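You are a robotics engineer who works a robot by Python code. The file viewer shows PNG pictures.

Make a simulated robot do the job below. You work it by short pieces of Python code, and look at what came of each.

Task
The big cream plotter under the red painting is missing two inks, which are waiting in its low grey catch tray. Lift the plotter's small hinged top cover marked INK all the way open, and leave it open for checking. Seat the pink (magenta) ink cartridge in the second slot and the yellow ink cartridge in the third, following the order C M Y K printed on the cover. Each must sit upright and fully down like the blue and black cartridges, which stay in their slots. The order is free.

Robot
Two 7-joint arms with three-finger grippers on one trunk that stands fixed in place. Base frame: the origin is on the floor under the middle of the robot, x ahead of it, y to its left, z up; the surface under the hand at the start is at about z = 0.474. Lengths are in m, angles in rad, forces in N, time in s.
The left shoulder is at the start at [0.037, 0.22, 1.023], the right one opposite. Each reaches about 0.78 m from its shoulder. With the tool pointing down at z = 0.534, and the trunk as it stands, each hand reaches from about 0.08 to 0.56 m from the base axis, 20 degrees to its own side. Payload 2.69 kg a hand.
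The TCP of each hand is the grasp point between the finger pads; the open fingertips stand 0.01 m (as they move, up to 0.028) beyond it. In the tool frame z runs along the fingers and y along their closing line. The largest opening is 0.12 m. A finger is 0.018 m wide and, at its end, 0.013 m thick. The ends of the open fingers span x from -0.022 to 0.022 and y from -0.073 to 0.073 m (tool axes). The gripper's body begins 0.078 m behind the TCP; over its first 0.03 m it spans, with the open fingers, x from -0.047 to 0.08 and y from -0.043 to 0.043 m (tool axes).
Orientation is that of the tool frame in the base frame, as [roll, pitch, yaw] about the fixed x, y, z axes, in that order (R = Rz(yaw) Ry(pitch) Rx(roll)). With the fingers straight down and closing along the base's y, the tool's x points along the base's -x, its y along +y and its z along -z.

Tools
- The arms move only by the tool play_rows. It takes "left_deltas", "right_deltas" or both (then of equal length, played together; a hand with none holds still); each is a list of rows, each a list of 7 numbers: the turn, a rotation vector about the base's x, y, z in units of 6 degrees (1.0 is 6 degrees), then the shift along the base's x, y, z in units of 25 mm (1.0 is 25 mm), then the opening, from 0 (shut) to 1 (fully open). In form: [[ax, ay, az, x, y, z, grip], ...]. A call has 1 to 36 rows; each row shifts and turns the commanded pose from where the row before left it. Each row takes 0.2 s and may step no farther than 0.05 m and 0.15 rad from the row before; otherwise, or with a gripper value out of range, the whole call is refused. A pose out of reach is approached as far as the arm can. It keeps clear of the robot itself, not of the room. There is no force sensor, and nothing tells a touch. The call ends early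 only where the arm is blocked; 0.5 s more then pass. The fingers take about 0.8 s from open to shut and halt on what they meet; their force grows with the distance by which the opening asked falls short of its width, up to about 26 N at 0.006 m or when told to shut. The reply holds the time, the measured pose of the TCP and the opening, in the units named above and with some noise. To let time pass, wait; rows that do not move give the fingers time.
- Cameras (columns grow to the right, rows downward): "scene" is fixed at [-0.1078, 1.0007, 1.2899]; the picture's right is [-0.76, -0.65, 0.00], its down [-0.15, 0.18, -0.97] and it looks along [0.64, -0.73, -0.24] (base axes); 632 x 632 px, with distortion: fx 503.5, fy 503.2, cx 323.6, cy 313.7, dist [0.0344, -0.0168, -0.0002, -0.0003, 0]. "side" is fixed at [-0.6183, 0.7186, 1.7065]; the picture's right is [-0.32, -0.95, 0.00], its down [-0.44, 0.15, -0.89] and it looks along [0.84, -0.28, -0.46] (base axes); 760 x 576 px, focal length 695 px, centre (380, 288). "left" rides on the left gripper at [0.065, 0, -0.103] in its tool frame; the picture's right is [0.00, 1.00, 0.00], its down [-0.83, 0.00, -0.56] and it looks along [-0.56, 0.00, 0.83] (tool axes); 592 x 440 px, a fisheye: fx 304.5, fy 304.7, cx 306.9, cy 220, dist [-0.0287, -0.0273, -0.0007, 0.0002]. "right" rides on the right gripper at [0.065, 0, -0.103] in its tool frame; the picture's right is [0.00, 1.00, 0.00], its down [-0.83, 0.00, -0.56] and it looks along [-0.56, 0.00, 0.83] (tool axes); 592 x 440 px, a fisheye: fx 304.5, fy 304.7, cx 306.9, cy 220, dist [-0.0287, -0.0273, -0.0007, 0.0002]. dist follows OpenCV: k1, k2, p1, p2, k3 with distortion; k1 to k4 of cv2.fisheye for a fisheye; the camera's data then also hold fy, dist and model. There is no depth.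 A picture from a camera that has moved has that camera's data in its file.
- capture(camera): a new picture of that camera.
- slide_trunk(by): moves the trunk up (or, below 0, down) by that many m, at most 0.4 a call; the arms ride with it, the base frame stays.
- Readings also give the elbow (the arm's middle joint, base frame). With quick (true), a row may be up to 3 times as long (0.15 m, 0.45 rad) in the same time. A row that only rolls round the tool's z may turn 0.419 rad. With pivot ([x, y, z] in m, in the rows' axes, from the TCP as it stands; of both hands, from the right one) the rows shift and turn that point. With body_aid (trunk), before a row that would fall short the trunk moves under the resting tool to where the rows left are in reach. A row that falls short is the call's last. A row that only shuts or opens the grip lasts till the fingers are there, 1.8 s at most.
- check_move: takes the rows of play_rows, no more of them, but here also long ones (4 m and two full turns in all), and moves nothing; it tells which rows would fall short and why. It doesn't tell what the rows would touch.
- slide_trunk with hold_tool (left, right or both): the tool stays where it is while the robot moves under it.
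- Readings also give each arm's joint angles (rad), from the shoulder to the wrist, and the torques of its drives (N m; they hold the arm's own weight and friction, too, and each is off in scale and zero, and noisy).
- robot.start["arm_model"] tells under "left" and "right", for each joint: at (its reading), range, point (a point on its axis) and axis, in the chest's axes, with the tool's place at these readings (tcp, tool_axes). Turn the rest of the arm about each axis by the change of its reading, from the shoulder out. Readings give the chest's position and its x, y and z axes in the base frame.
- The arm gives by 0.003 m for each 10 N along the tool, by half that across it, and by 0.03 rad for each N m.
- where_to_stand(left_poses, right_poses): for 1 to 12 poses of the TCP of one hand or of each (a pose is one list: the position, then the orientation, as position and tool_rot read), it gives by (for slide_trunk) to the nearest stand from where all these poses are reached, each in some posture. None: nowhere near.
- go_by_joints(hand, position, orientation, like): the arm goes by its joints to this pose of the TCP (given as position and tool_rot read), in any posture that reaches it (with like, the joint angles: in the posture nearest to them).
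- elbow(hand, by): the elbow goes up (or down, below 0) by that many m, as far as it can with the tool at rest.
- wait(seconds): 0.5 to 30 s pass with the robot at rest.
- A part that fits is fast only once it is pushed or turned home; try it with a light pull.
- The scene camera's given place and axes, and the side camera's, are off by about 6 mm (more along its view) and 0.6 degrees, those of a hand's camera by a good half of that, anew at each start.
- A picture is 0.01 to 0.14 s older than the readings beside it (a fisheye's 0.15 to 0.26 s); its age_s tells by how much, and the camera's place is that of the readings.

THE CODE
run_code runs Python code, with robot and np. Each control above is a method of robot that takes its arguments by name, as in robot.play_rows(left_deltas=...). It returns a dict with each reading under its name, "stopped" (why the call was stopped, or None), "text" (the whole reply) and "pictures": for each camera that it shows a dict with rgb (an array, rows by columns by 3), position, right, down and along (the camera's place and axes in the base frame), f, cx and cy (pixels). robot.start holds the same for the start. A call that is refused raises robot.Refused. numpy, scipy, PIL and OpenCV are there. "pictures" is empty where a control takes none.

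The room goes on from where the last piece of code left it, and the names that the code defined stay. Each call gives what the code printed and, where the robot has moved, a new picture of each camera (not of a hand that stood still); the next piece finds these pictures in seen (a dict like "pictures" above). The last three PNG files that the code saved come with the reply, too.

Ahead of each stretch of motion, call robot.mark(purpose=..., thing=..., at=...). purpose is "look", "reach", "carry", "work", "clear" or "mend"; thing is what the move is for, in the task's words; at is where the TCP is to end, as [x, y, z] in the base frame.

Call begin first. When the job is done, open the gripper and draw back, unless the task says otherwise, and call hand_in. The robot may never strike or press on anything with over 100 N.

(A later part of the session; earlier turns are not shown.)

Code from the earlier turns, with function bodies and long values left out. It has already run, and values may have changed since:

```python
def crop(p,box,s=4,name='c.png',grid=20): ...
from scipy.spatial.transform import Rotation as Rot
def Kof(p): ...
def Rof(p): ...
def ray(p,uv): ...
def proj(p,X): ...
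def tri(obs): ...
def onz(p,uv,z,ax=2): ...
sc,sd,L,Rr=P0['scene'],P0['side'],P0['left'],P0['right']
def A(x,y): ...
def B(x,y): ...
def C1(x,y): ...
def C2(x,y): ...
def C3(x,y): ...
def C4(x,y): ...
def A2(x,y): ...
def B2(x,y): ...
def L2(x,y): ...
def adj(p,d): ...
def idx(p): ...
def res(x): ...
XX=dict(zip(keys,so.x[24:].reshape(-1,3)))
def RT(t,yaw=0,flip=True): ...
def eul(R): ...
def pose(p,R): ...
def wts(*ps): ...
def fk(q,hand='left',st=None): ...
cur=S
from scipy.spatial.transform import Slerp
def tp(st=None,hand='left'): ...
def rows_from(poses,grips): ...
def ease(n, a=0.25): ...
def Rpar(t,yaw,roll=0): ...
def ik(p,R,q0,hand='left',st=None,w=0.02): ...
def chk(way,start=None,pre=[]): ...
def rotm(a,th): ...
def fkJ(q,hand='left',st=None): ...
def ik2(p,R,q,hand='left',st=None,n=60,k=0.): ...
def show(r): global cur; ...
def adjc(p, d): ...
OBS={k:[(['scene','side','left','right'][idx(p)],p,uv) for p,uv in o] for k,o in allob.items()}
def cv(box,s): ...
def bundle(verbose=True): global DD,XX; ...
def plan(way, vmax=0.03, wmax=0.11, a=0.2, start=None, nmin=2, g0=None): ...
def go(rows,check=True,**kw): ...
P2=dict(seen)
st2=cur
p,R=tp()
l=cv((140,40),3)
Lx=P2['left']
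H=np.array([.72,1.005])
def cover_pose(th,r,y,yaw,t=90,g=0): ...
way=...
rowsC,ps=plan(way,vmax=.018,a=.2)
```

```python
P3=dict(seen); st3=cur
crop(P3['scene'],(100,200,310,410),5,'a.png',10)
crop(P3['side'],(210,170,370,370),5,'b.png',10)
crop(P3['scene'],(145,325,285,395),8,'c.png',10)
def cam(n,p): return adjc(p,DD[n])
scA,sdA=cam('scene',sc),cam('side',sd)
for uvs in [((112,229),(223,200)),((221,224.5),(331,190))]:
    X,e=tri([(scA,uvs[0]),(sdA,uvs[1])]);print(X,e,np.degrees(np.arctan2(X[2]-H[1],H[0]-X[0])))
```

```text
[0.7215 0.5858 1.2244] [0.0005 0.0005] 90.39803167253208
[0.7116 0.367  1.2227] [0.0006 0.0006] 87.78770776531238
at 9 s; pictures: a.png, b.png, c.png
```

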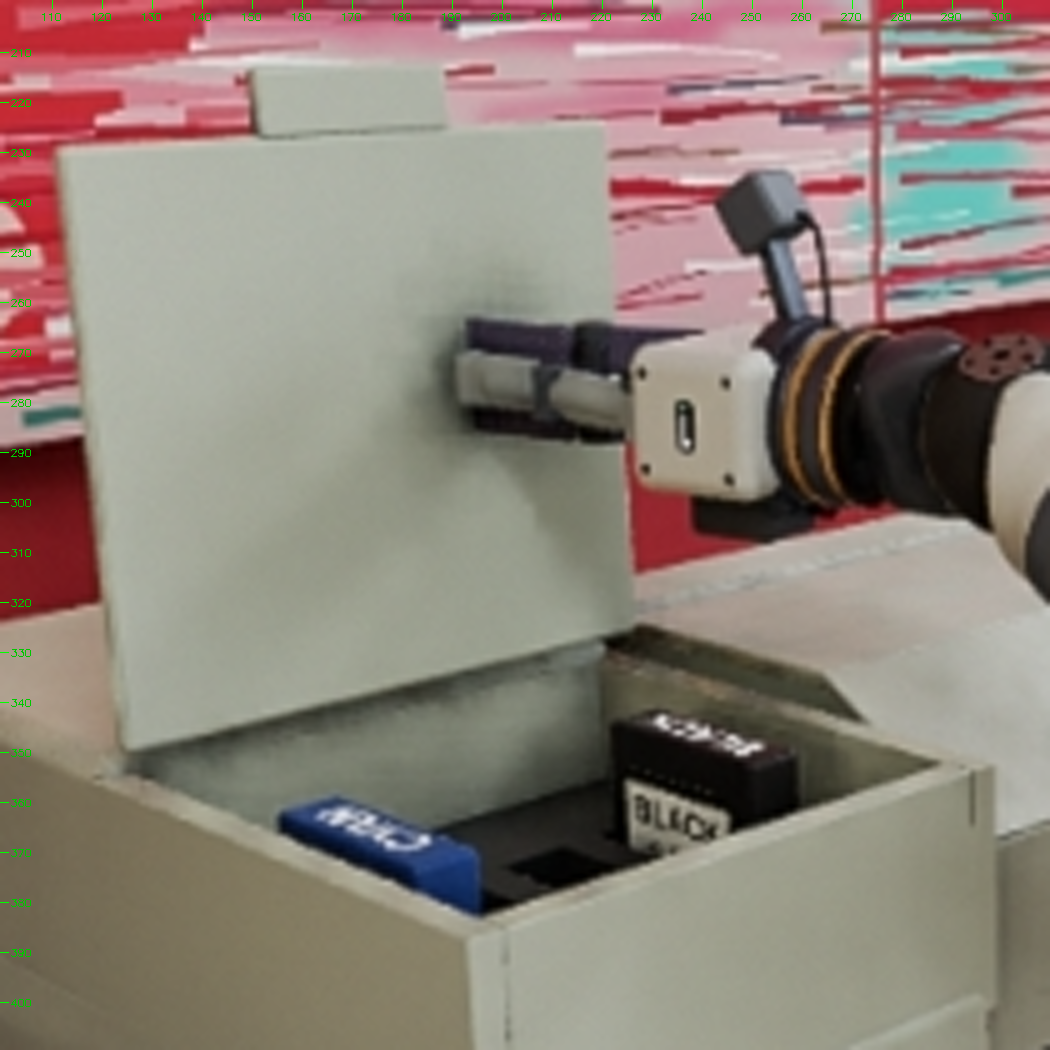

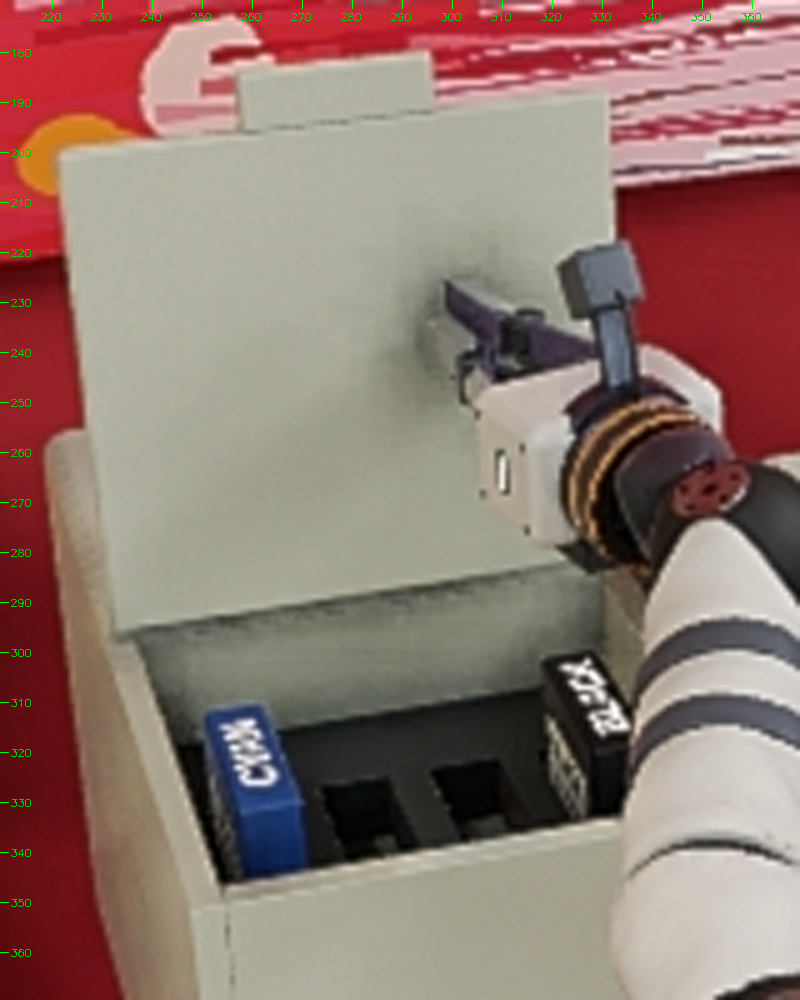

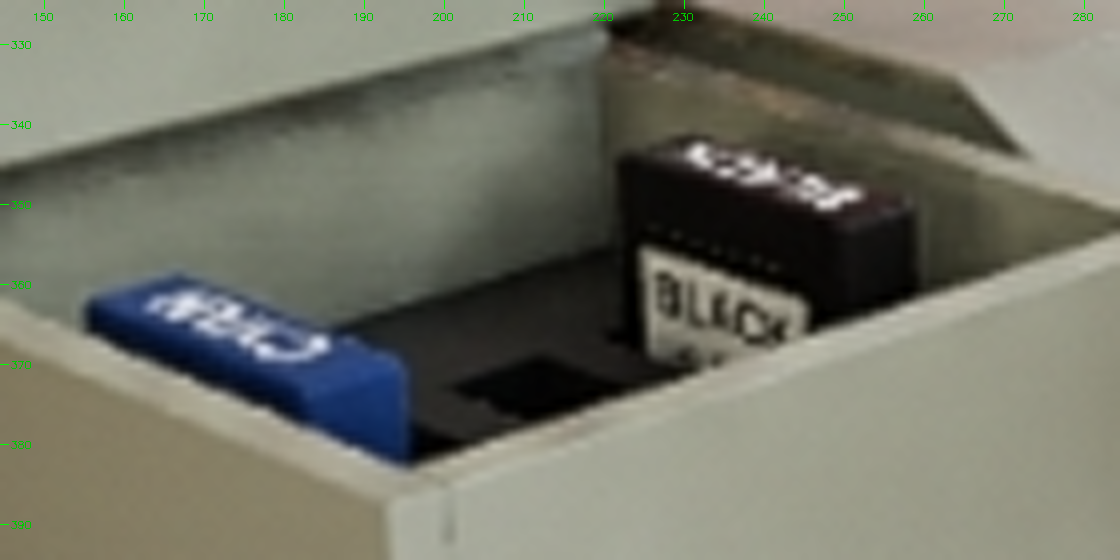

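```python
c=robot.capture(camera='scene');print(c['text'])
def cover_angle(p):
    # top right corner of the cover's underside against the painting, by model fit of the drawn outline
    pass
p,R=tp()
rows,ps=plan([(p+np.array([.014,0,.004]),92,13.5,0)],vmax=.005,nmin=3)
robot.mark(purpose='work',thing='INK cover: push it all the way open',at=[float(v) for v in ps[-1][0]])
print(len(rows),ps[-1][0]);r=go(rows)
```

```text
taken
4 [0.6971 0.4357 1.1358]
stopped None t 10.5 p [0.6972 0.4342 1.1358] tilt 91.8 yaw 13.7 w 0.0001
 q [2.155, 0.939, 1.567, 1.255, 0.356, 0.59, 1.218] tau [16.14, -3.01, 7.97, -0.62, -0.98, -1.06, -0.01] elbow [0.2273, 0.4367, 1.0657] chest [0.0182, -0.0001, 1.0282]
at 11 s; pictures: scene, left, side
```

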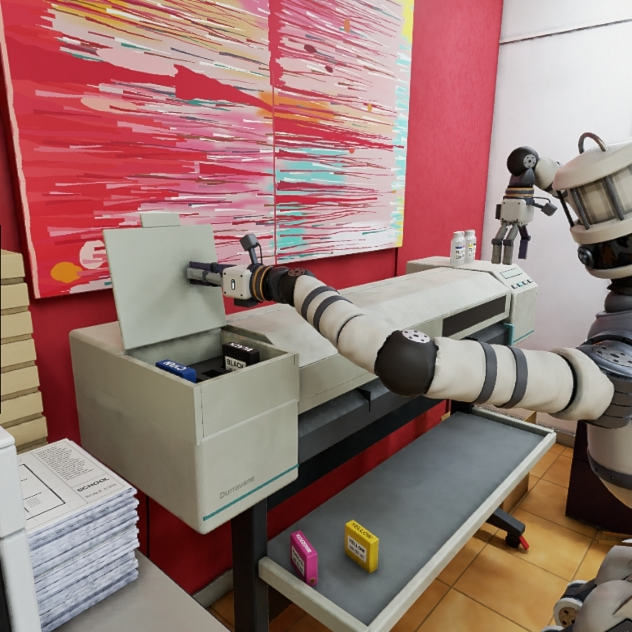

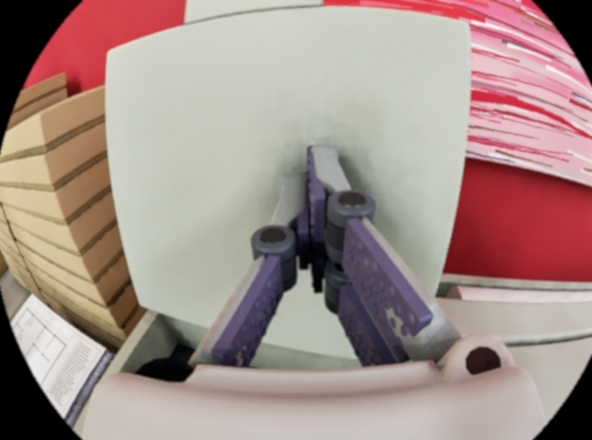

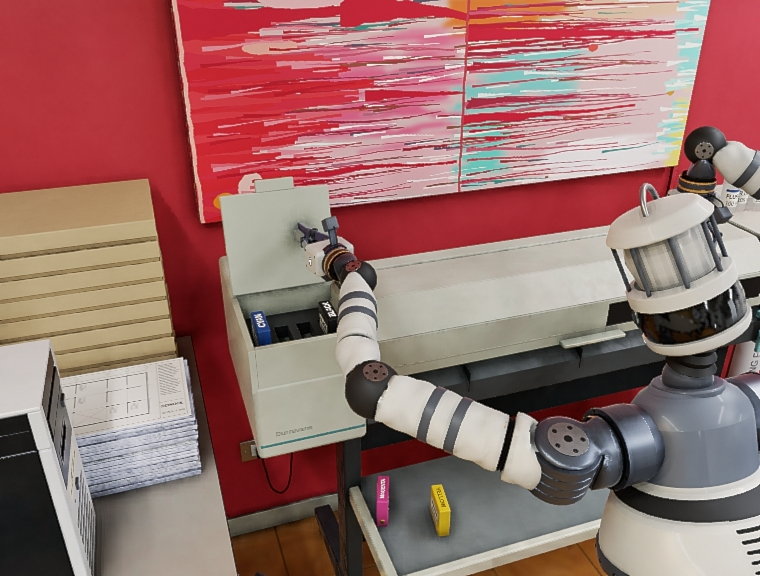

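```python
def cover_angle(p):
    im=np.array(p['rgb']).astype(float);us=[];vs=list(range(268,286,2))+[300,305,310]
    out=[]
    for v in vs:
        row=im[v,60:135];m=row[:,0]-row[:,1]
        i=len(m)-1
        while i>0 and m[i]<35:i-=1
        u=60+i+(m[i]-35)/(m[i]-m[i+1]+1e-6)
        X=onz(scA,(u,v),.588,1);out.append(X)
    out=np.array(out);return np.degrees(np.arctan2(out[:,2]-H[1],H[0]+.004-out[:,0]))
print(cover_angle(P3['scene']).round(1));print(cover_angle(seen['scene']).round(1))
p,R=tp()
rows,ps=plan([(p+np.array([.013,0,.002]),94,14.5,0)],vmax=.005,nmin=3)
print(len(rows),ps[-1][0]);r=go(rows)
print(cover_angle(robot.capture(camera='scene')['pictures']['scene']).round(1))
```

```text
[ 89.   89.2  88.7  88.7  89.2  91.3 108.6 126.7 130.7  87.9  87.3  87. ]
[ 96.6  96.3  96.2  96.5  96.9  98.1 109.  126.7 130.8  95.7  94.8  94. ]
3 [0.7102 0.4342 1.1378]
stopped None t 11.5 p [0.6987 0.4329 1.136 ] tilt 93.0 yaw 14.6 w 0.0001
 q [2.136, 0.922, 1.578, 1.237, 0.304, 0.595, 1.251] tau [17.22, -7.89, 8.45, -2.78, -1.48, -2.37, 0.09] elbow [0.232, 0.4346, 1.0641] chest [0.0143, -0.0004, 1.0294]
[ 96.6  96.2  96.2  96.5  96.9  98.1 109.  126.4 130.8  95.6  94.9  94. ]
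at 12 s; pictures: scene, right, left, side
```

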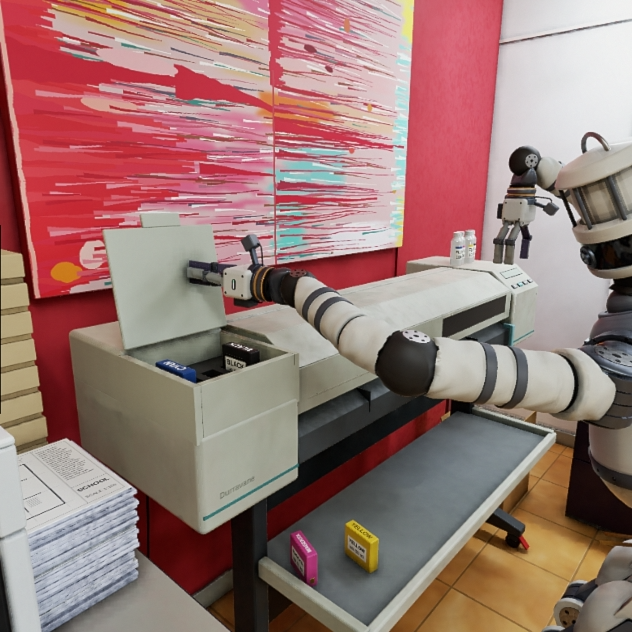

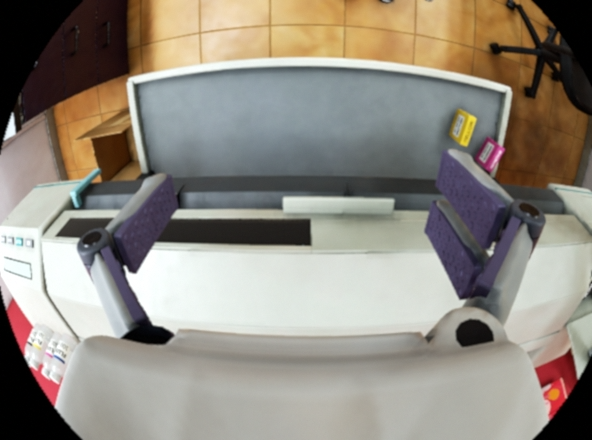

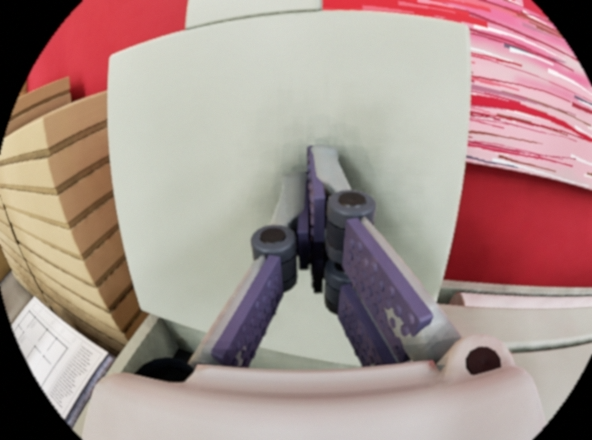

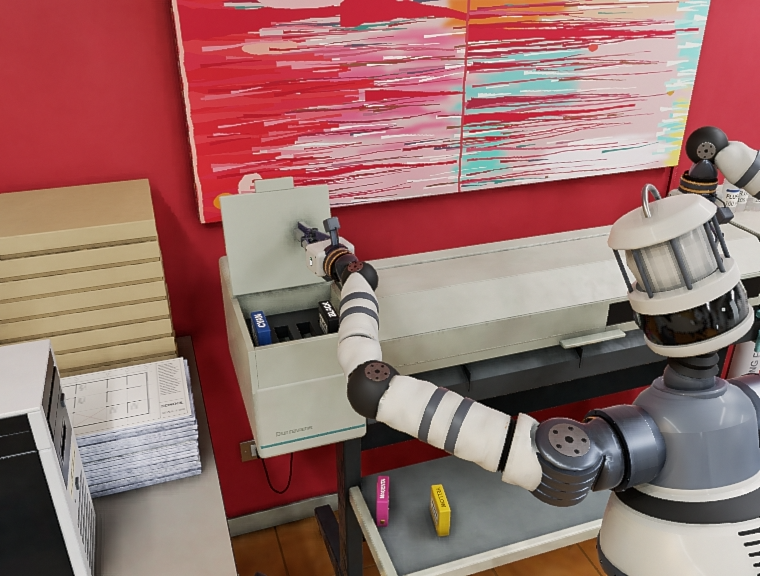

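```python
rows,ps=plan([((.655,.437,1.132),86,11,0.1),((.56,.462,1.095),50,0,.8)],vmax=.03,wmax=.11,g0=0)
print(len(rows))
robot.mark(purpose='clear',thing='INK cover',at=[.56,.462,1.095])
r=go(rows)
print(cover_angle(robot.capture(camera='scene')['pictures']['scene']).round(1))
```

```text
9
stopped None t 14.0 p [0.5741 0.462  1.0946] tilt 51.2 yaw 0.0 w 0.096
 q [2.536, 1.122, 1.435, 1.255, 1.576, 1.164, 0.143] tau [11.85, -6.28, 6.87, -0.46, -0.17, -1.12, 0.02] elbow [0.1627, 0.4711, 1.1064] chest [0.0176, 0.0003, 1.029]
[ 96.6  96.3  96.2  96.5  96.9  98.2 108.5 126.4 130.6  95.7  94.9  94. ]
at 14 s; pictures: scene, right, left, side
```

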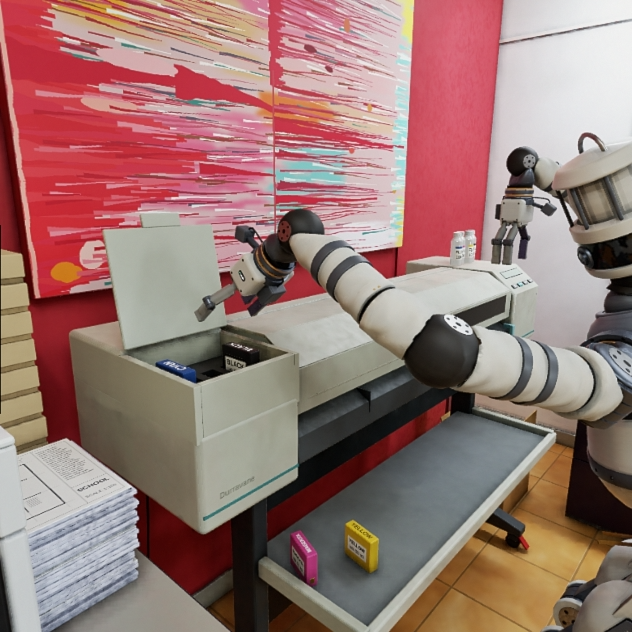

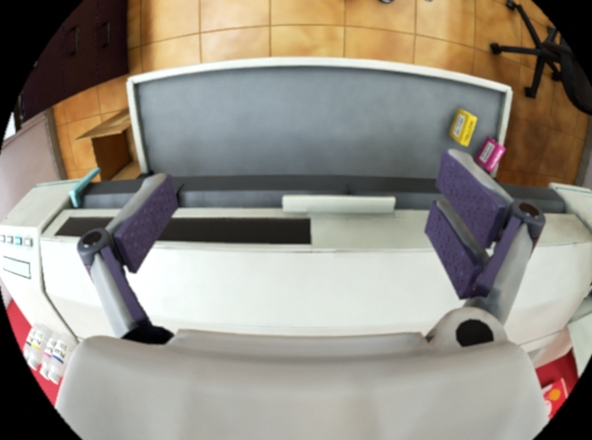

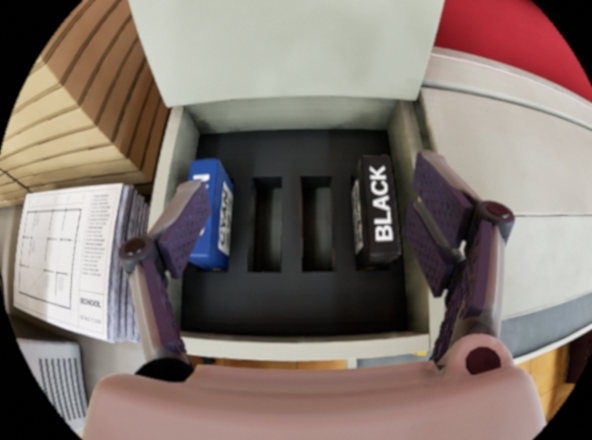

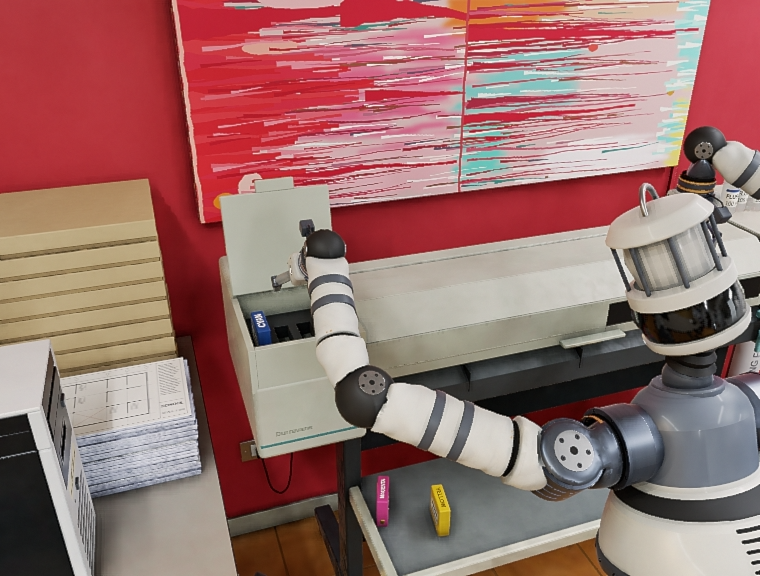

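```python
def avgcap(n,k=5):
    ps=[robot.capture(camera=n)['pictures'][n] for _ in range(k)]
    q=dict(ps[-1]);q['rgb']=np.mean([np.array(p['rgb'],float) for p in ps],0)
    for a in('position','right','down','along'): q[a]=np.mean([p[a] for p in ps],0)
    q['f32']=q['rgb'];q['rgb']=np.clip(q['rgb']+.5,0,255).astype(np.uint8);return q
def gam(p,g=.55):
    q=dict(p);q['rgb']=(255*(p.get('f32',p['rgb'])/255.)**g).astype(np.uint8);return q
P4={n:avgcap(n) for n in('left','scene','side')};st4=cur
crop(gam(P4['left']),(170,130,420,300),5,'a.png',10)
crop(gam(P4['scene']),(145,325,285,395),8,'b.png',10)
crop(gam(P4['side']),(235,290,335,360),10,'c.png',10)
```

```text
at 14 s; pictures: a.png, b.png, c.png
```

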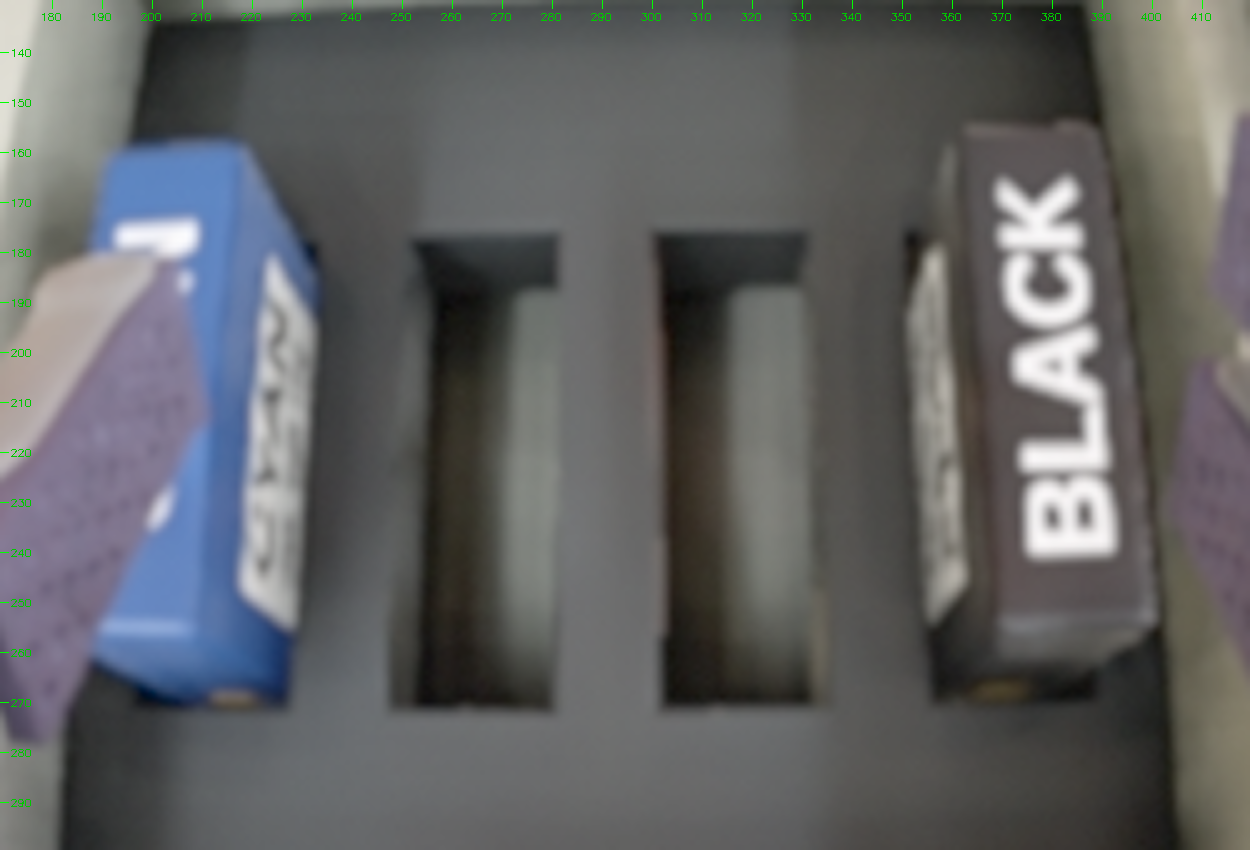

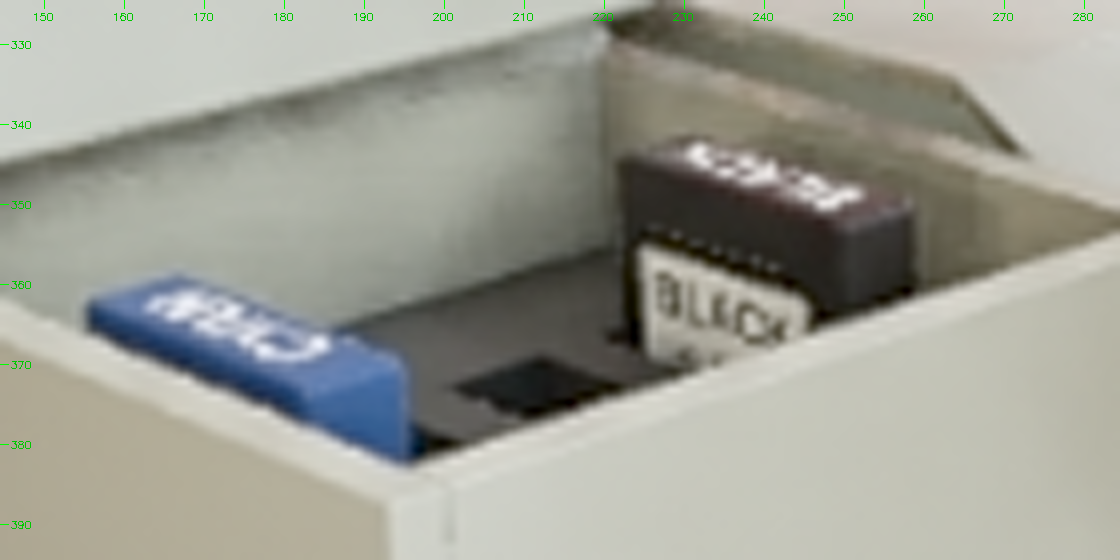

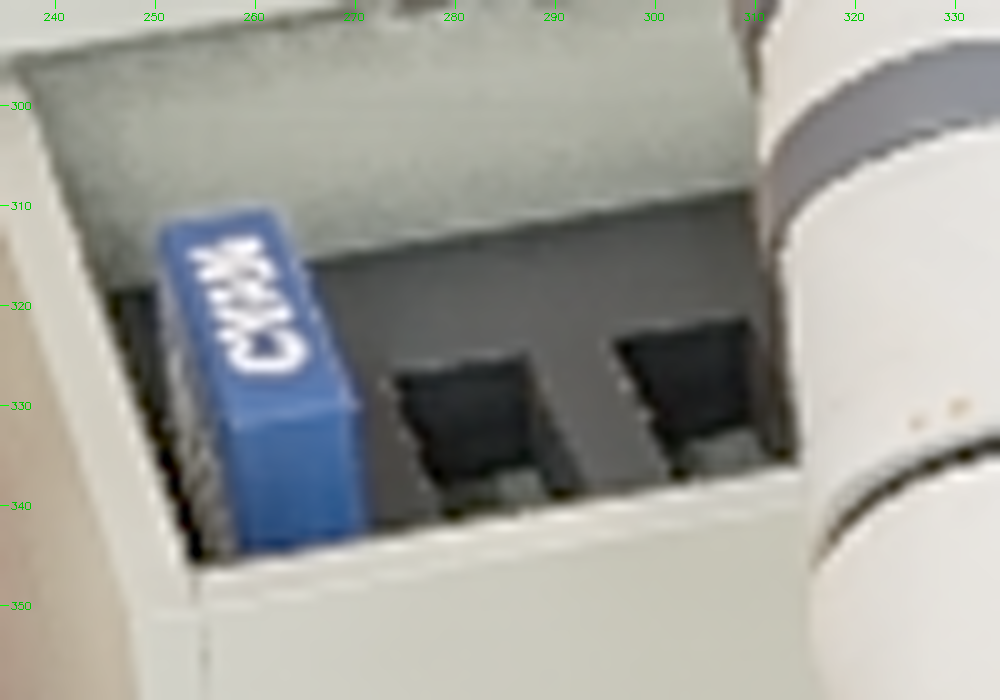

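```python
l=cv((170,130),5);a=cv((145,325),8);b=cv((235,290),10);L4=P4['left'];b3=cv((210,170),5)
OBS['s2 far L']=[('left',L4,l(411,237)),('side',sd,b(392,373))]
OBS['s2 far R']=[('left',L4,l(560,232)),('side',sd,b(528,355))]
OBS['s3 far L']=[('left',L4,l(654,231)),('side',sd,b(612,338)),('scene',sc,a(451,388))]
OBS['s3 far R']=[('left',L4,l(808,231)),('side',sd,b(750,319)),('scene',sc,a(545,355))]
OBS['s4 far L']=[('left',L4,l(904,231)),('scene',sc,a(603,335))]
OBS['s2 floor R']=[('left',L4,l(560,289)),('side',sd,b(535,467))]
OBS['s3 floor R']=[('left',L4,l(803,286)),('side',sd,b(752,428))]
OBS['C top far L']=[('left',L4,l(108,148)),('side',sd,b(158,220)),('scene',sc,a(85,303))]
OBS['C top far R']=[('left',L4,l(245,140)),('side',sd,b(275,205)),('scene',sc,a(182,273))]
OBS['C top near R']=[('left',L4,l(200,632)),('side',sd,b(358,403)),('scene',sc,a(407,368))]
OBS['K top far L']=[('left',L4,l(960,125)),('side',sd,b3(541,660)),('scene',sc,a(618,160))]
OBS['K top far R']=[('left',L4,l(1096,122)),('side',sd,b3(595,650)),('scene',sc,a(695,134))]
OBS['K top near L']=[('left',L4,l(1000,627)),('side',sd,b3(587,742)),('scene',sc,a(842,230))]
OBS['K top near R']=[('left',L4,l(1157,620)),('scene',sc,a(917,205))]
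bundle(False)
for k in XX:
    if k[:2] in('s2','s3','s4','C ','K '):print(k,XX[k])
L4A=cam('left',L4);zs=np.mean([XX[k][2] for k in XX if k[0]=='s' and 'far' in k]);print(zs)
for k,uv in {'s2 fl':(411,237),'s2 fr':(560,232),'s2 nl':(389,712),'s2 nr':(556,712),'s3 fl':(654,231),'s3 fr':(808,231),'s3 nl':(660,712),'s3 nr':(829,710),'s1 nr':(290,711),'s4 nl':(931,705),'s4 nr':(1098,700)}.items(): print(k,onz(L4A,l(*uv),zs))
print('front wall inner/outer',onz(L4A,(300,337),1.001),onz(L4A,(300,361),1.001))
```

```text
54.95828784292327 {'scene': array([-0.0023, -0.0061, -0.0031, -0.0068,  0.0037, -0.007 ]), 'side': array([0.0025, 0.002 , 0.0092, 0.0008, 0.0054, 0.0087]), 'left': array([-0.0005, -0.0007, -0.0011,  0.0042, -0.0006,  0.0131]), 'right': array([ 0.0018,  0.0043, -0.0008, -0.0023,  0.0014,  0.0021])}
[('left', array([-1.8, -2.3])), ('scene', array([-0.4,  0.7])), ('side', array([-0.6, -0.1]))]
[('left', array([-1.6, -0.6])), ('scene', array([0. , 0.5]))]
[('left', array([ 0.1, -1.5])), ('side', array([ 0.2, -0.5]))]
s2 far L [0.6626 0.5151 0.9515]
s2 far R [0.6636 0.4862 0.9498]
s3 far L [0.6628 0.4679 0.9507]
s3 far R [0.6629 0.4385 0.9501]
s4 far L [0.6628 0.4202 0.9505]
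s2 floor R [0.6637 0.4881 0.9225]
s3 floor R [0.6641 0.4378 0.9216]
C top far L [0.6598 0.561  0.9975]
C top far R [0.6599 0.5362 0.9971]
C top near R [0.5768 0.5361 0.9959]
K top far L [0.6602 0.4167 0.9959]
K top far R [0.6607 0.3931 0.9968]
K top near L [0.5759 0.4177 0.999 ]
K top near R [0.5765 0.3928 0.9969]
0.9505030121855986
s2 fl [0.6631 0.5152 0.9505]
s2 fr [0.6633 0.4862 0.9505]
s2 nl [0.5715 0.5154 0.9505]
s2 nr [0.5716 0.4858 0.9505]
s3 fl [0.6631 0.4681 0.9505]
s3 fr [0.6627 0.4387 0.9505]
s3 nl [0.5715 0.4678 0.9505]
s3 nr [0.5713 0.4384 0.9505]
s1 nr [0.5714 0.5336 0.9505]
s4 nl [0.5716 0.4205 0.9505]
s4 nr [0.5713 0.39   0.9505]
front wall inner/outer [0.5185 0.4683 1.001 ] [0.5013 0.4686 1.001 ]
at 14 s; pictures: none, as the robot has not moved
```

```python
def intool(pic,st,uv,val,ax):
    p,R=tp(st);o,d=ray(cam('left',pic),uv);o=R.T@(o-p);d=R.T@d;return o+d*(val-o[ax])/d[ax]
l2=cv((140,40),3)
for k,uv,x in [('kn R outer',(706,490),.023),('kn R inner',(562,490),.023),('kn R far',(635,452),.023),('kn R ctr',(636,480),.023),('kn L outer',(333,600),.01),('kn L ctr',(399,589),.01),('tip R',(590,325),.022),('pad end',(540,470),.022),('prox R',(690,533),.022),('prox R2',(960,890),.022)]:
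    print(k,intool(P2['left'],st2,l2(*uv),x,0))
MA=np.array([XX[k] for k in('M top near L','M top near R','M top far L','M top far R')]);mc=MA.mean(0);md=(MA[2]+MA[3]-MA[0]-MA[1]);mh=np.degrees(np.arctan2(md[1],md[0]));print(mc,mh,np.linalg.norm(md)/2)
def hd(h):return np.array([np.cos(np.radians(h)),np.sin(np.radians(h)),0])
T=40
gM=mc-hd(mh)*.026;gM[2]=.549-.007;print(gM)
way=[((.47,.45,1.08),48,0,0),((.39,.42,.97),44,-5,0),((.38,.38,.75),T,-15,0),(gM-hd(mh)*.07+[0,0,.075],T,mh,0),(gM,T,mh,0),(gM-hd(mh)*.04+[0,0,.04],T,mh,0),((.385,.38,.68),T,-15,0),((.385,.45,1.0),T,0,0),((.45,.49,1.09),T,0,0),((.56,.5,1.09),T,0,0),((.591,.5,1.03),T,0,0),((.591,.5,.99),T,0,0)]
ps=chk(way)
q=np.array(cur['left_joint angles'])
for a_,b_ in zip(ps[:-1],ps[1:]):
    sl=Slerp([0,1],Rot.from_matrix([a_[1],b_[1]]))
    for u in np.linspace(0,1,11)[1:]:
        q,e=ik2(a_[0]+(b_[0]-a_[0])*u,sl(u).as_matrix(),q,k=.1,n=20)
    print(b_[0],q.round(2),round(e,3),fkJ(q)[0][3].round(2))
```

```text
kn R outer [ 0.023   0.0188 -0.0295]
kn R inner [ 0.023   0.005  -0.0291]
kn R far [ 0.023   0.013  -0.0217]
kn R ctr [ 0.023   0.0123 -0.0274]
kn L outer [ 0.01   -0.0184 -0.0285]
kn L ctr [ 0.01   -0.0116 -0.0267]
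tip R [0.022  0.0122 0.0188]
pad end [ 0.022   0.0032 -0.0234]
prox R [ 0.022   0.0163 -0.0354]
prox R2 [ 0.022   0.0271 -0.0758]
[0.5361 0.3167 0.5507] -20.583891140502754 0.08382539931155863
[0.5118 0.3258 0.542 ]
every row is in reach
[0.47 0.45 1.08] [2.41 1.41 1.75 1.72 1.49 1.42 0.31] 0.0 [0.1  0.5  1.06]
[0.39 0.42 0.97] [2.23 1.78 1.72 2.17 1.53 1.25 0.34] 0.0 [0.   0.51 1.02]
[0.38 0.38 0.75] [1.88 1.76 1.2  2.21 1.05 0.57 0.41] 0.0 [0.01 0.51 1.01]
[0.4463 0.3504 0.617 ] [1.57 1.26 1.13 1.73 0.46 0.22 1.  ] 0.0 [0.14 0.49 0.97]
[0.5118 0.3258 0.542 ] [1.4  0.89 1.2  1.24 0.43 0.08 1.11] 0.0 [0.21 0.43 0.91]
[0.4743 0.3399 0.582 ] [1.47 1.1  1.19 1.54 0.39 0.17 1.09] 0.0 [0.17 0.47 0.94]
[0.385 0.38  0.68 ] [1.74 1.6  1.07 2.06 0.63 0.37 0.79] 0.0 [0.05 0.51 1.01]
[0.385 0.45  1.   ] [2.25 1.7  1.83 2.04 1.57 1.45 0.34] 0.0 [0.02 0.51 1.03]
[0.45 0.49 1.09] [2.47 1.35 1.77 1.49 1.53 1.63 0.14] 0.0 [0.11 0.5  1.07]
[0.56 0.5  1.09] [ 2.45  0.99  1.62  0.9   1.55  1.44 -0.09] 0.0 [0.19 0.45 1.12]
[0.591 0.5   1.03 ] [ 2.33  0.99  1.56  0.9   1.6   1.27 -0.09] 0.0 [0.21 0.45 1.1 ]
[0.591 0.5   0.99 ] [ 2.26  1.06  1.53  1.01  1.61  1.18 -0.05] 0.0 [0.19 0.46 1.08]
at 14 s; pictures: scene, side
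```

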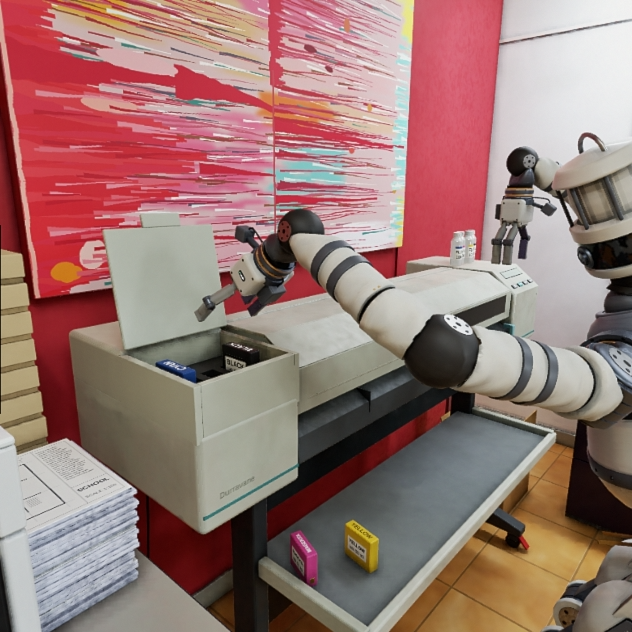

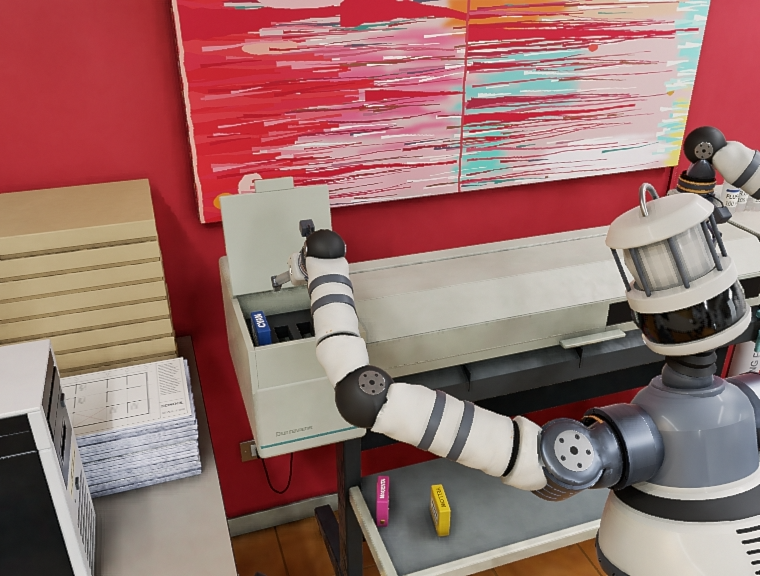

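```python
gM=mc-hd(mh)*.023;gM[2]=.549-.007
preM=gM-RT(T,mh)[:,2]*.08
rows,ps=plan([((.465,.448,1.07),46,-2,.7),((.41,.42,.95),42,-8,.6),((.405,.38,.75),T,-16,.55),(preM,T,mh,.55)],vmax=.04,a=.15,g0=.8)
print(len(rows),preM)
robot.mark(purpose='reach',thing='magenta ink cartridge',at=[float(v) for v in gM])
r=go(rows); CMD=ps[-1]
```

```text
17 [0.4665 0.3429 0.6033]
stopped None t 18.3 p [0.4656 0.3436 0.6041] tilt 40.1 yaw -20.8 w 0.0661
 q [1.627, 1.157, 1.03, 1.632, 0.326, 0.185, 1.196] tau [9.54, 2.69, 5.81, 0.06, -0.11, -0.38, 0.01] elbow [0.1668, 0.4759, 0.9672] chest [0.0183, 0.0004, 1.0288]
at 18 s; pictures: scene, left, side
```

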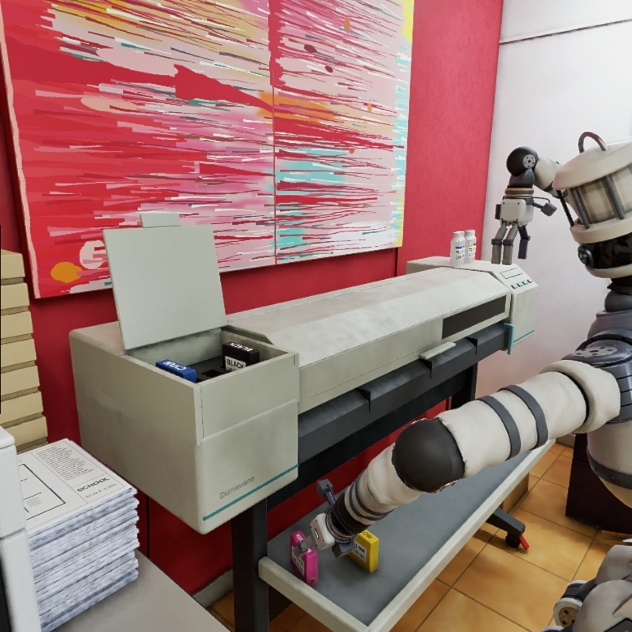

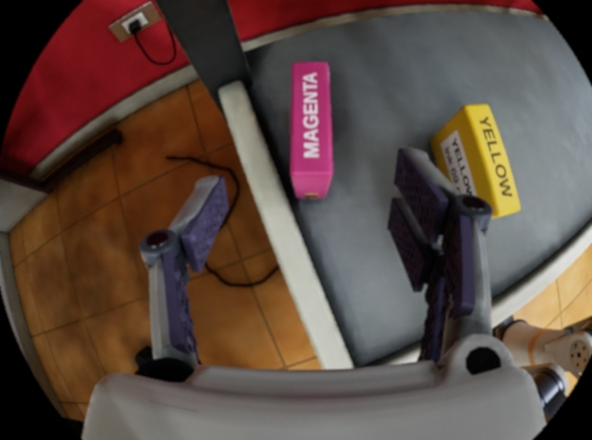

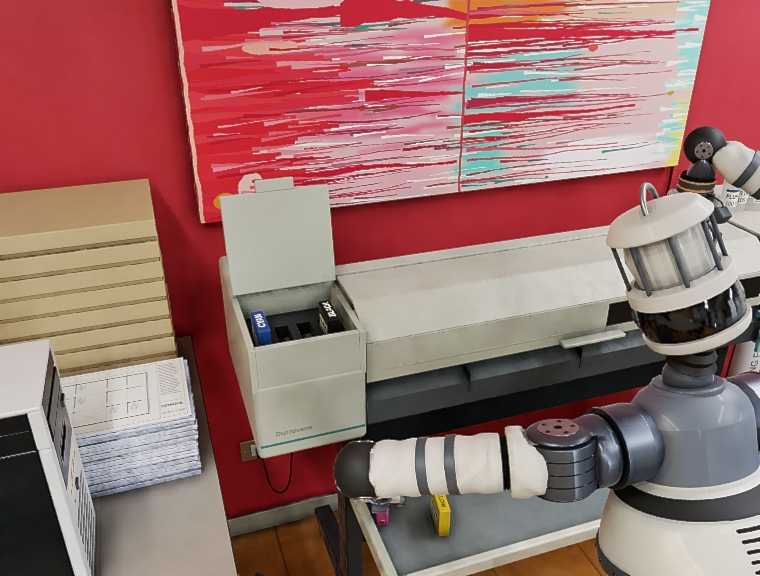

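```python
P5={'left':avgcap('left')};st5=cur
crop(P5['left'],(260,50,370,210),6,'a.png',10)
crop(P5['left'],(420,90,540,230),6,'b.png',10)
```

```text
at 18 s; pictures: a.png, b.png
```

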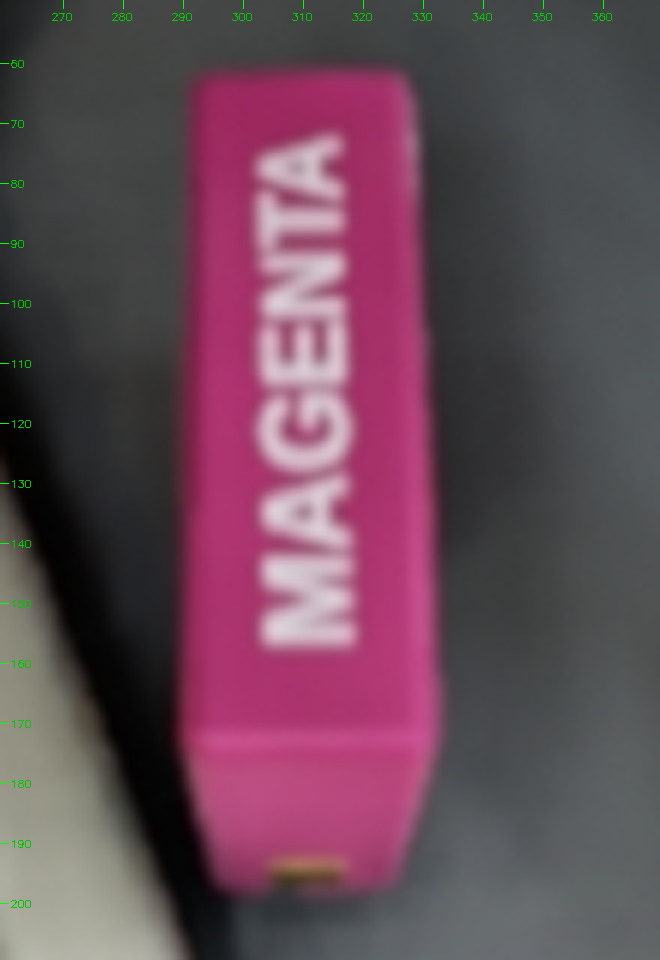

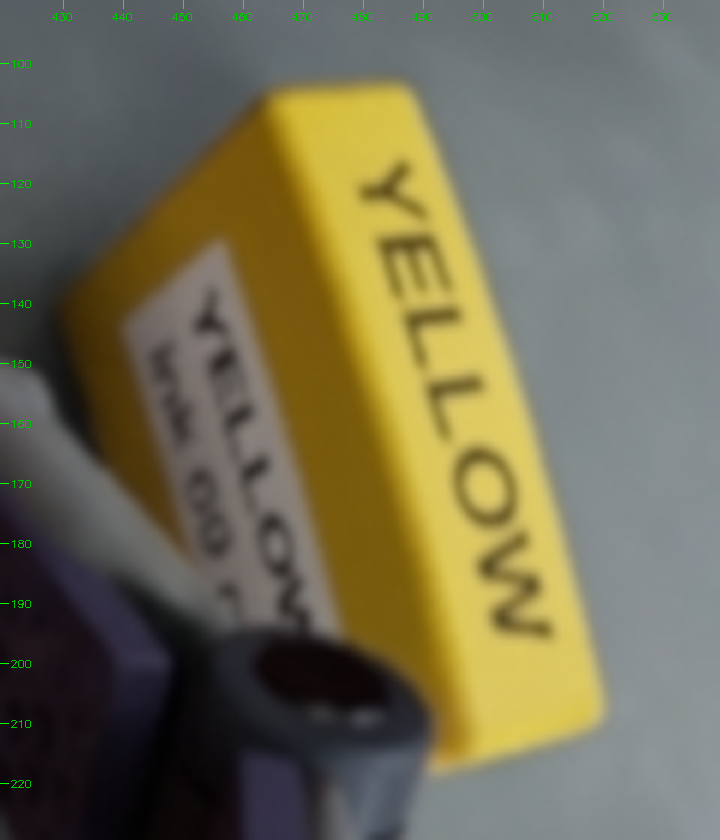

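```python
L5=P5['left'];L5A=cam('left',L5);a=cv((260,50),6);b=cv((420,90),6)
mu={'M top near L':a(177,743),'M top near R':a(443,740),'M top far L':a(191,72),'M top far R':a(412,69)}
yu={'Y top near L':b(460,765),'Y top near R':b(611,718),'Y top far L':b(263,92),'Y top far R':b(411,82)}
def box(P):
    P=np.array(P);d=(P[2]+P[3]-P[0]-P[1])/2;w=(P[0]+P[2]-P[1]-P[3])/2
    return P.mean(0),np.degrees(np.arctan2(d[1],d[0])),np.linalg.norm(d),np.linalg.norm(w)
for z in(.546,.549,.552):
    print(z,box([onz(L5A,u,z) for u in mu.values()]),box([onz(L5A,u,z) for u in yu.values()]))
print('bottom near',onz(L5A,a(212,893),.474),onz(L5A,a(398,890),.474))
for k,u in {**mu,**yu}.items(): OBS[k].append(('left',L5,u))
bundle(False)
print(box([XX[k] for k in mu]),box([XX[k] for k in yu]))
for k in XX:
    if k[:2] in('s2','s3'):print(k,XX[k])
```

```text
0.546 (array([0.5364, 0.3148, 0.546 ]), np.float64(-21.273257802751683), np.float64(0.08490609069423302), np.float64(0.02673101965236862)) (array([0.4639, 0.1983, 0.546 ]), np.float64(-10.466601907113526), np.float64(0.08561744674740723), np.float64(0.026899028587352387))
0.549 (array([0.535 , 0.3154, 0.549 ]), np.float64(-21.273257802751683), np.float64(0.08349362094323282), np.float64(0.026286331216431428)) (array([0.4637, 0.2008, 0.549 ]), np.float64(-10.466601907113544), np.float64(0.08419314311147501), np.float64(0.026451545210126246))
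0.552 (array([0.5336, 0.316 , 0.552 ]), np.float64(-21.27325780275169), np.float64(0.08208115119223265), np.float64(0.025841642780494226)) (array([0.4635, 0.2034, 0.552 ]), np.float64(-10.466601907113548), np.float64(0.08276883947554282), np.float64(0.026004061832900122))
bottom near [0.4996 0.3435 0.474 ] [0.4904 0.319  0.474 ]
59.02168064525658 {'scene': array([-0.0024, -0.0069, -0.0057, -0.0067,  0.0038, -0.0089]), 'side': array([0.0021, 0.0006, 0.0051, 0.0003, 0.0056, 0.0072]), 'left': array([-0.0009, -0.0005, -0.0024,  0.0051, -0.0004,  0.0111]), 'right': array([ 0.001 ,  0.0053, -0.002 , -0.0006,  0.001 ,  0.0009])}
[('left', array([-2.2, -1.5])), ('scene', array([-0.6,  1.1])), ('side', array([-0.6, -0. ]))]
[('left', array([-2. , -0.6])), ('scene', array([-0.2,  0.8]))]
[('left', array([ 2.1, -1.6])), ('side', array([ 0.4, -0.5]))]
(array([0.5351, 0.3159, 0.5504]), np.float64(-21.01177925581719), np.float64(0.0838304727375933), np.float64(0.026233974526220904)) (array([0.4639, 0.2019, 0.5514]), np.float64(-10.154672757513946), np.float64(0.08389828852905232), np.float64(0.026728839670854283))
s2 far L [0.6628 0.5157 0.9516]
s2 far R [0.6638 0.4867 0.9499]
s3 far L [0.663  0.4684 0.9508]
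s3 far R [0.6631 0.4388 0.9503]
s2 floor R [0.6639 0.4887 0.9224]
s3 floor R [0.6645 0.4381 0.9215]
at 18 s; pictures: none, as the robot has not moved
```

```python
mc=np.array([.5351,.3157,.549]);mh=-21.1
gM=mc-hd(mh)*.023;gM[2]=.542
rows,ps=plan([(gM,T,mh,.42)],vmax=.02,a=.3,start=CMD,g0=.55)
# start from the measured pose so that the small offset is taken up
off=CMD[0]-tp()[0];print(off,len(rows))
robot.mark(purpose='reach',thing='magenta ink cartridge',at=[float(v) for v in gM])
r=go(rows+[[0,0,0,0,0,0,0]]);CMD=ps[-1];print(CMD[0])
```

```text
[ 0.0009 -0.0007 -0.0008] 5
stopped None t 20.6 p [0.5125 0.3258 0.5439] tilt 40.0 yaw -21.0 w 0.0259
 q [1.424, 0.89, 1.157, 1.244, 0.302, 0.07, 1.251] tau [12.21, 3.71, 5.49, -0.75, -0.03, -0.37, 0.0] elbow [0.208, 0.4333, 0.9153] chest [0.0184, 0.0004, 1.0288]
[0.5136 0.324  0.542 ]
at 21 s; pictures: scene, left, side
```

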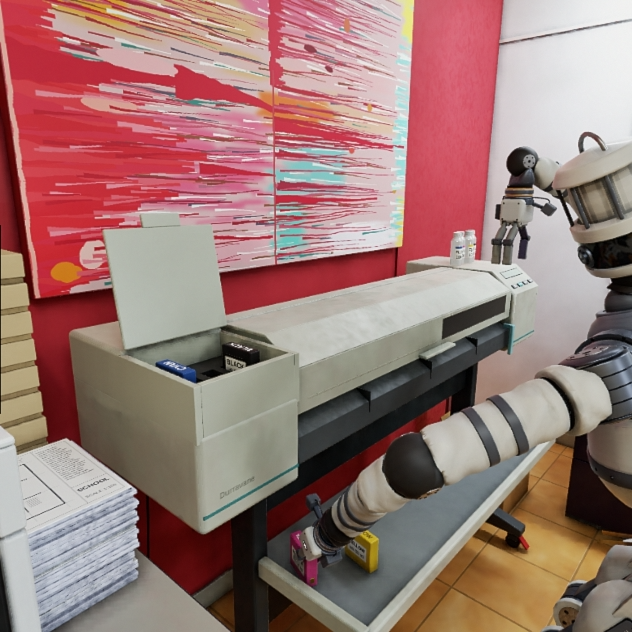

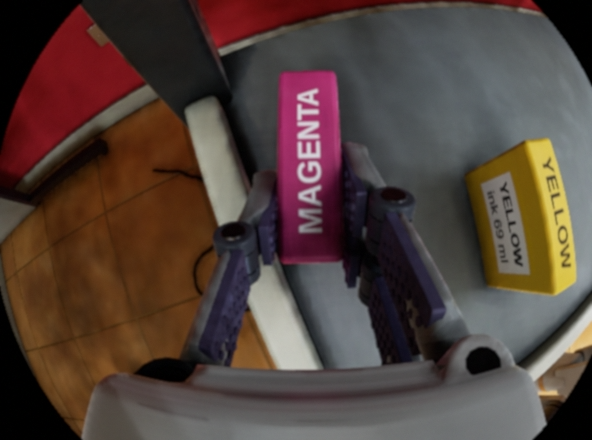

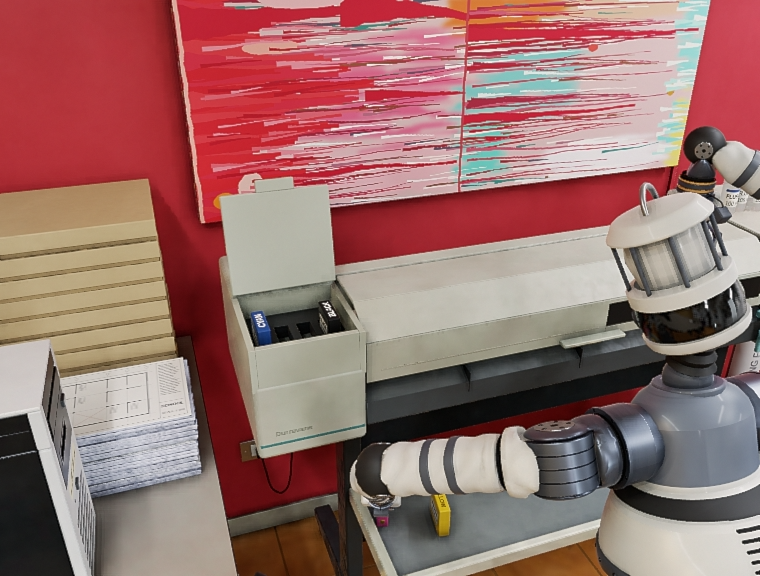

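```python
P6={'left':avgcap('left',3)};st6=cur
rows,ps=plan([((.508,.324,.568),T,mh,0),((.462,.328,.603),T,-19,0),((.402,.355,.69),T,-14,0),((.392,.43,.94),T,-4,0),((.405,.47,1.065),T,0,0),((.465,.49,1.10),T,0,0),((.55,.5,1.092),T,0,0),((.594,.5008,1.038),T,0,0)],vmax=.036,a=.18,start=CMD)
print(len(rows));print(np.array([p for p,R in ps]))
robot.mark(purpose='carry',thing='magenta ink cartridge',at=[.594,.5008,.992])
r=go(rows)
if r: CMD=ps[-1]
```

```text
26
[[0.5136 0.324  0.542 ]
 [0.512  0.324  0.5552]
 [0.5057 0.3241 0.5721]
 [0.4837 0.3256 0.5883]
 [0.4554 0.3292 0.6097]
 [0.4307 0.3366 0.636 ]
 [0.4104 0.3465 0.6645]
 [0.4016 0.3563 0.6943]
 [0.3991 0.3657 0.7253]
 [0.3969 0.3754 0.7577]
 [0.3952 0.3853 0.7912]
 [0.3939 0.3954 0.8253]
 [0.3929 0.4056 0.8597]
 [0.3923 0.4159 0.894 ]
 [0.392  0.4262 0.9278]
 [0.3924 0.4366 0.962 ]
 [0.3945 0.4473 0.9985]
 [0.3984 0.458  1.0332]
 [0.404  0.4684 1.0615]
 [0.4222 0.479  1.084 ]
 [0.4572 0.4885 1.0993]
 [0.4914 0.4943 1.0991]
 [0.5281 0.4986 1.0957]
 [0.5576 0.5002 1.089 ]
 [0.5762 0.5006 1.0707]
 [0.5877 0.5008 1.0513]
 [0.594  0.5008 1.038 ]]
stopped None t 26.3 p [0.5951 0.5031 1.0402] tilt 39.9 yaw -0.2 w 0.0259
 q [2.21, 0.929, 1.866, 0.799, 1.426, 1.384, -0.154] tau [13.53, -2.9, 5.19, 1.53, 0.11, -1.21, 0.0] elbow [0.2205, 0.4357, 1.0895] chest [0.0173, -0.0007, 1.0297]
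at 26 s; pictures: scene, left, side
```

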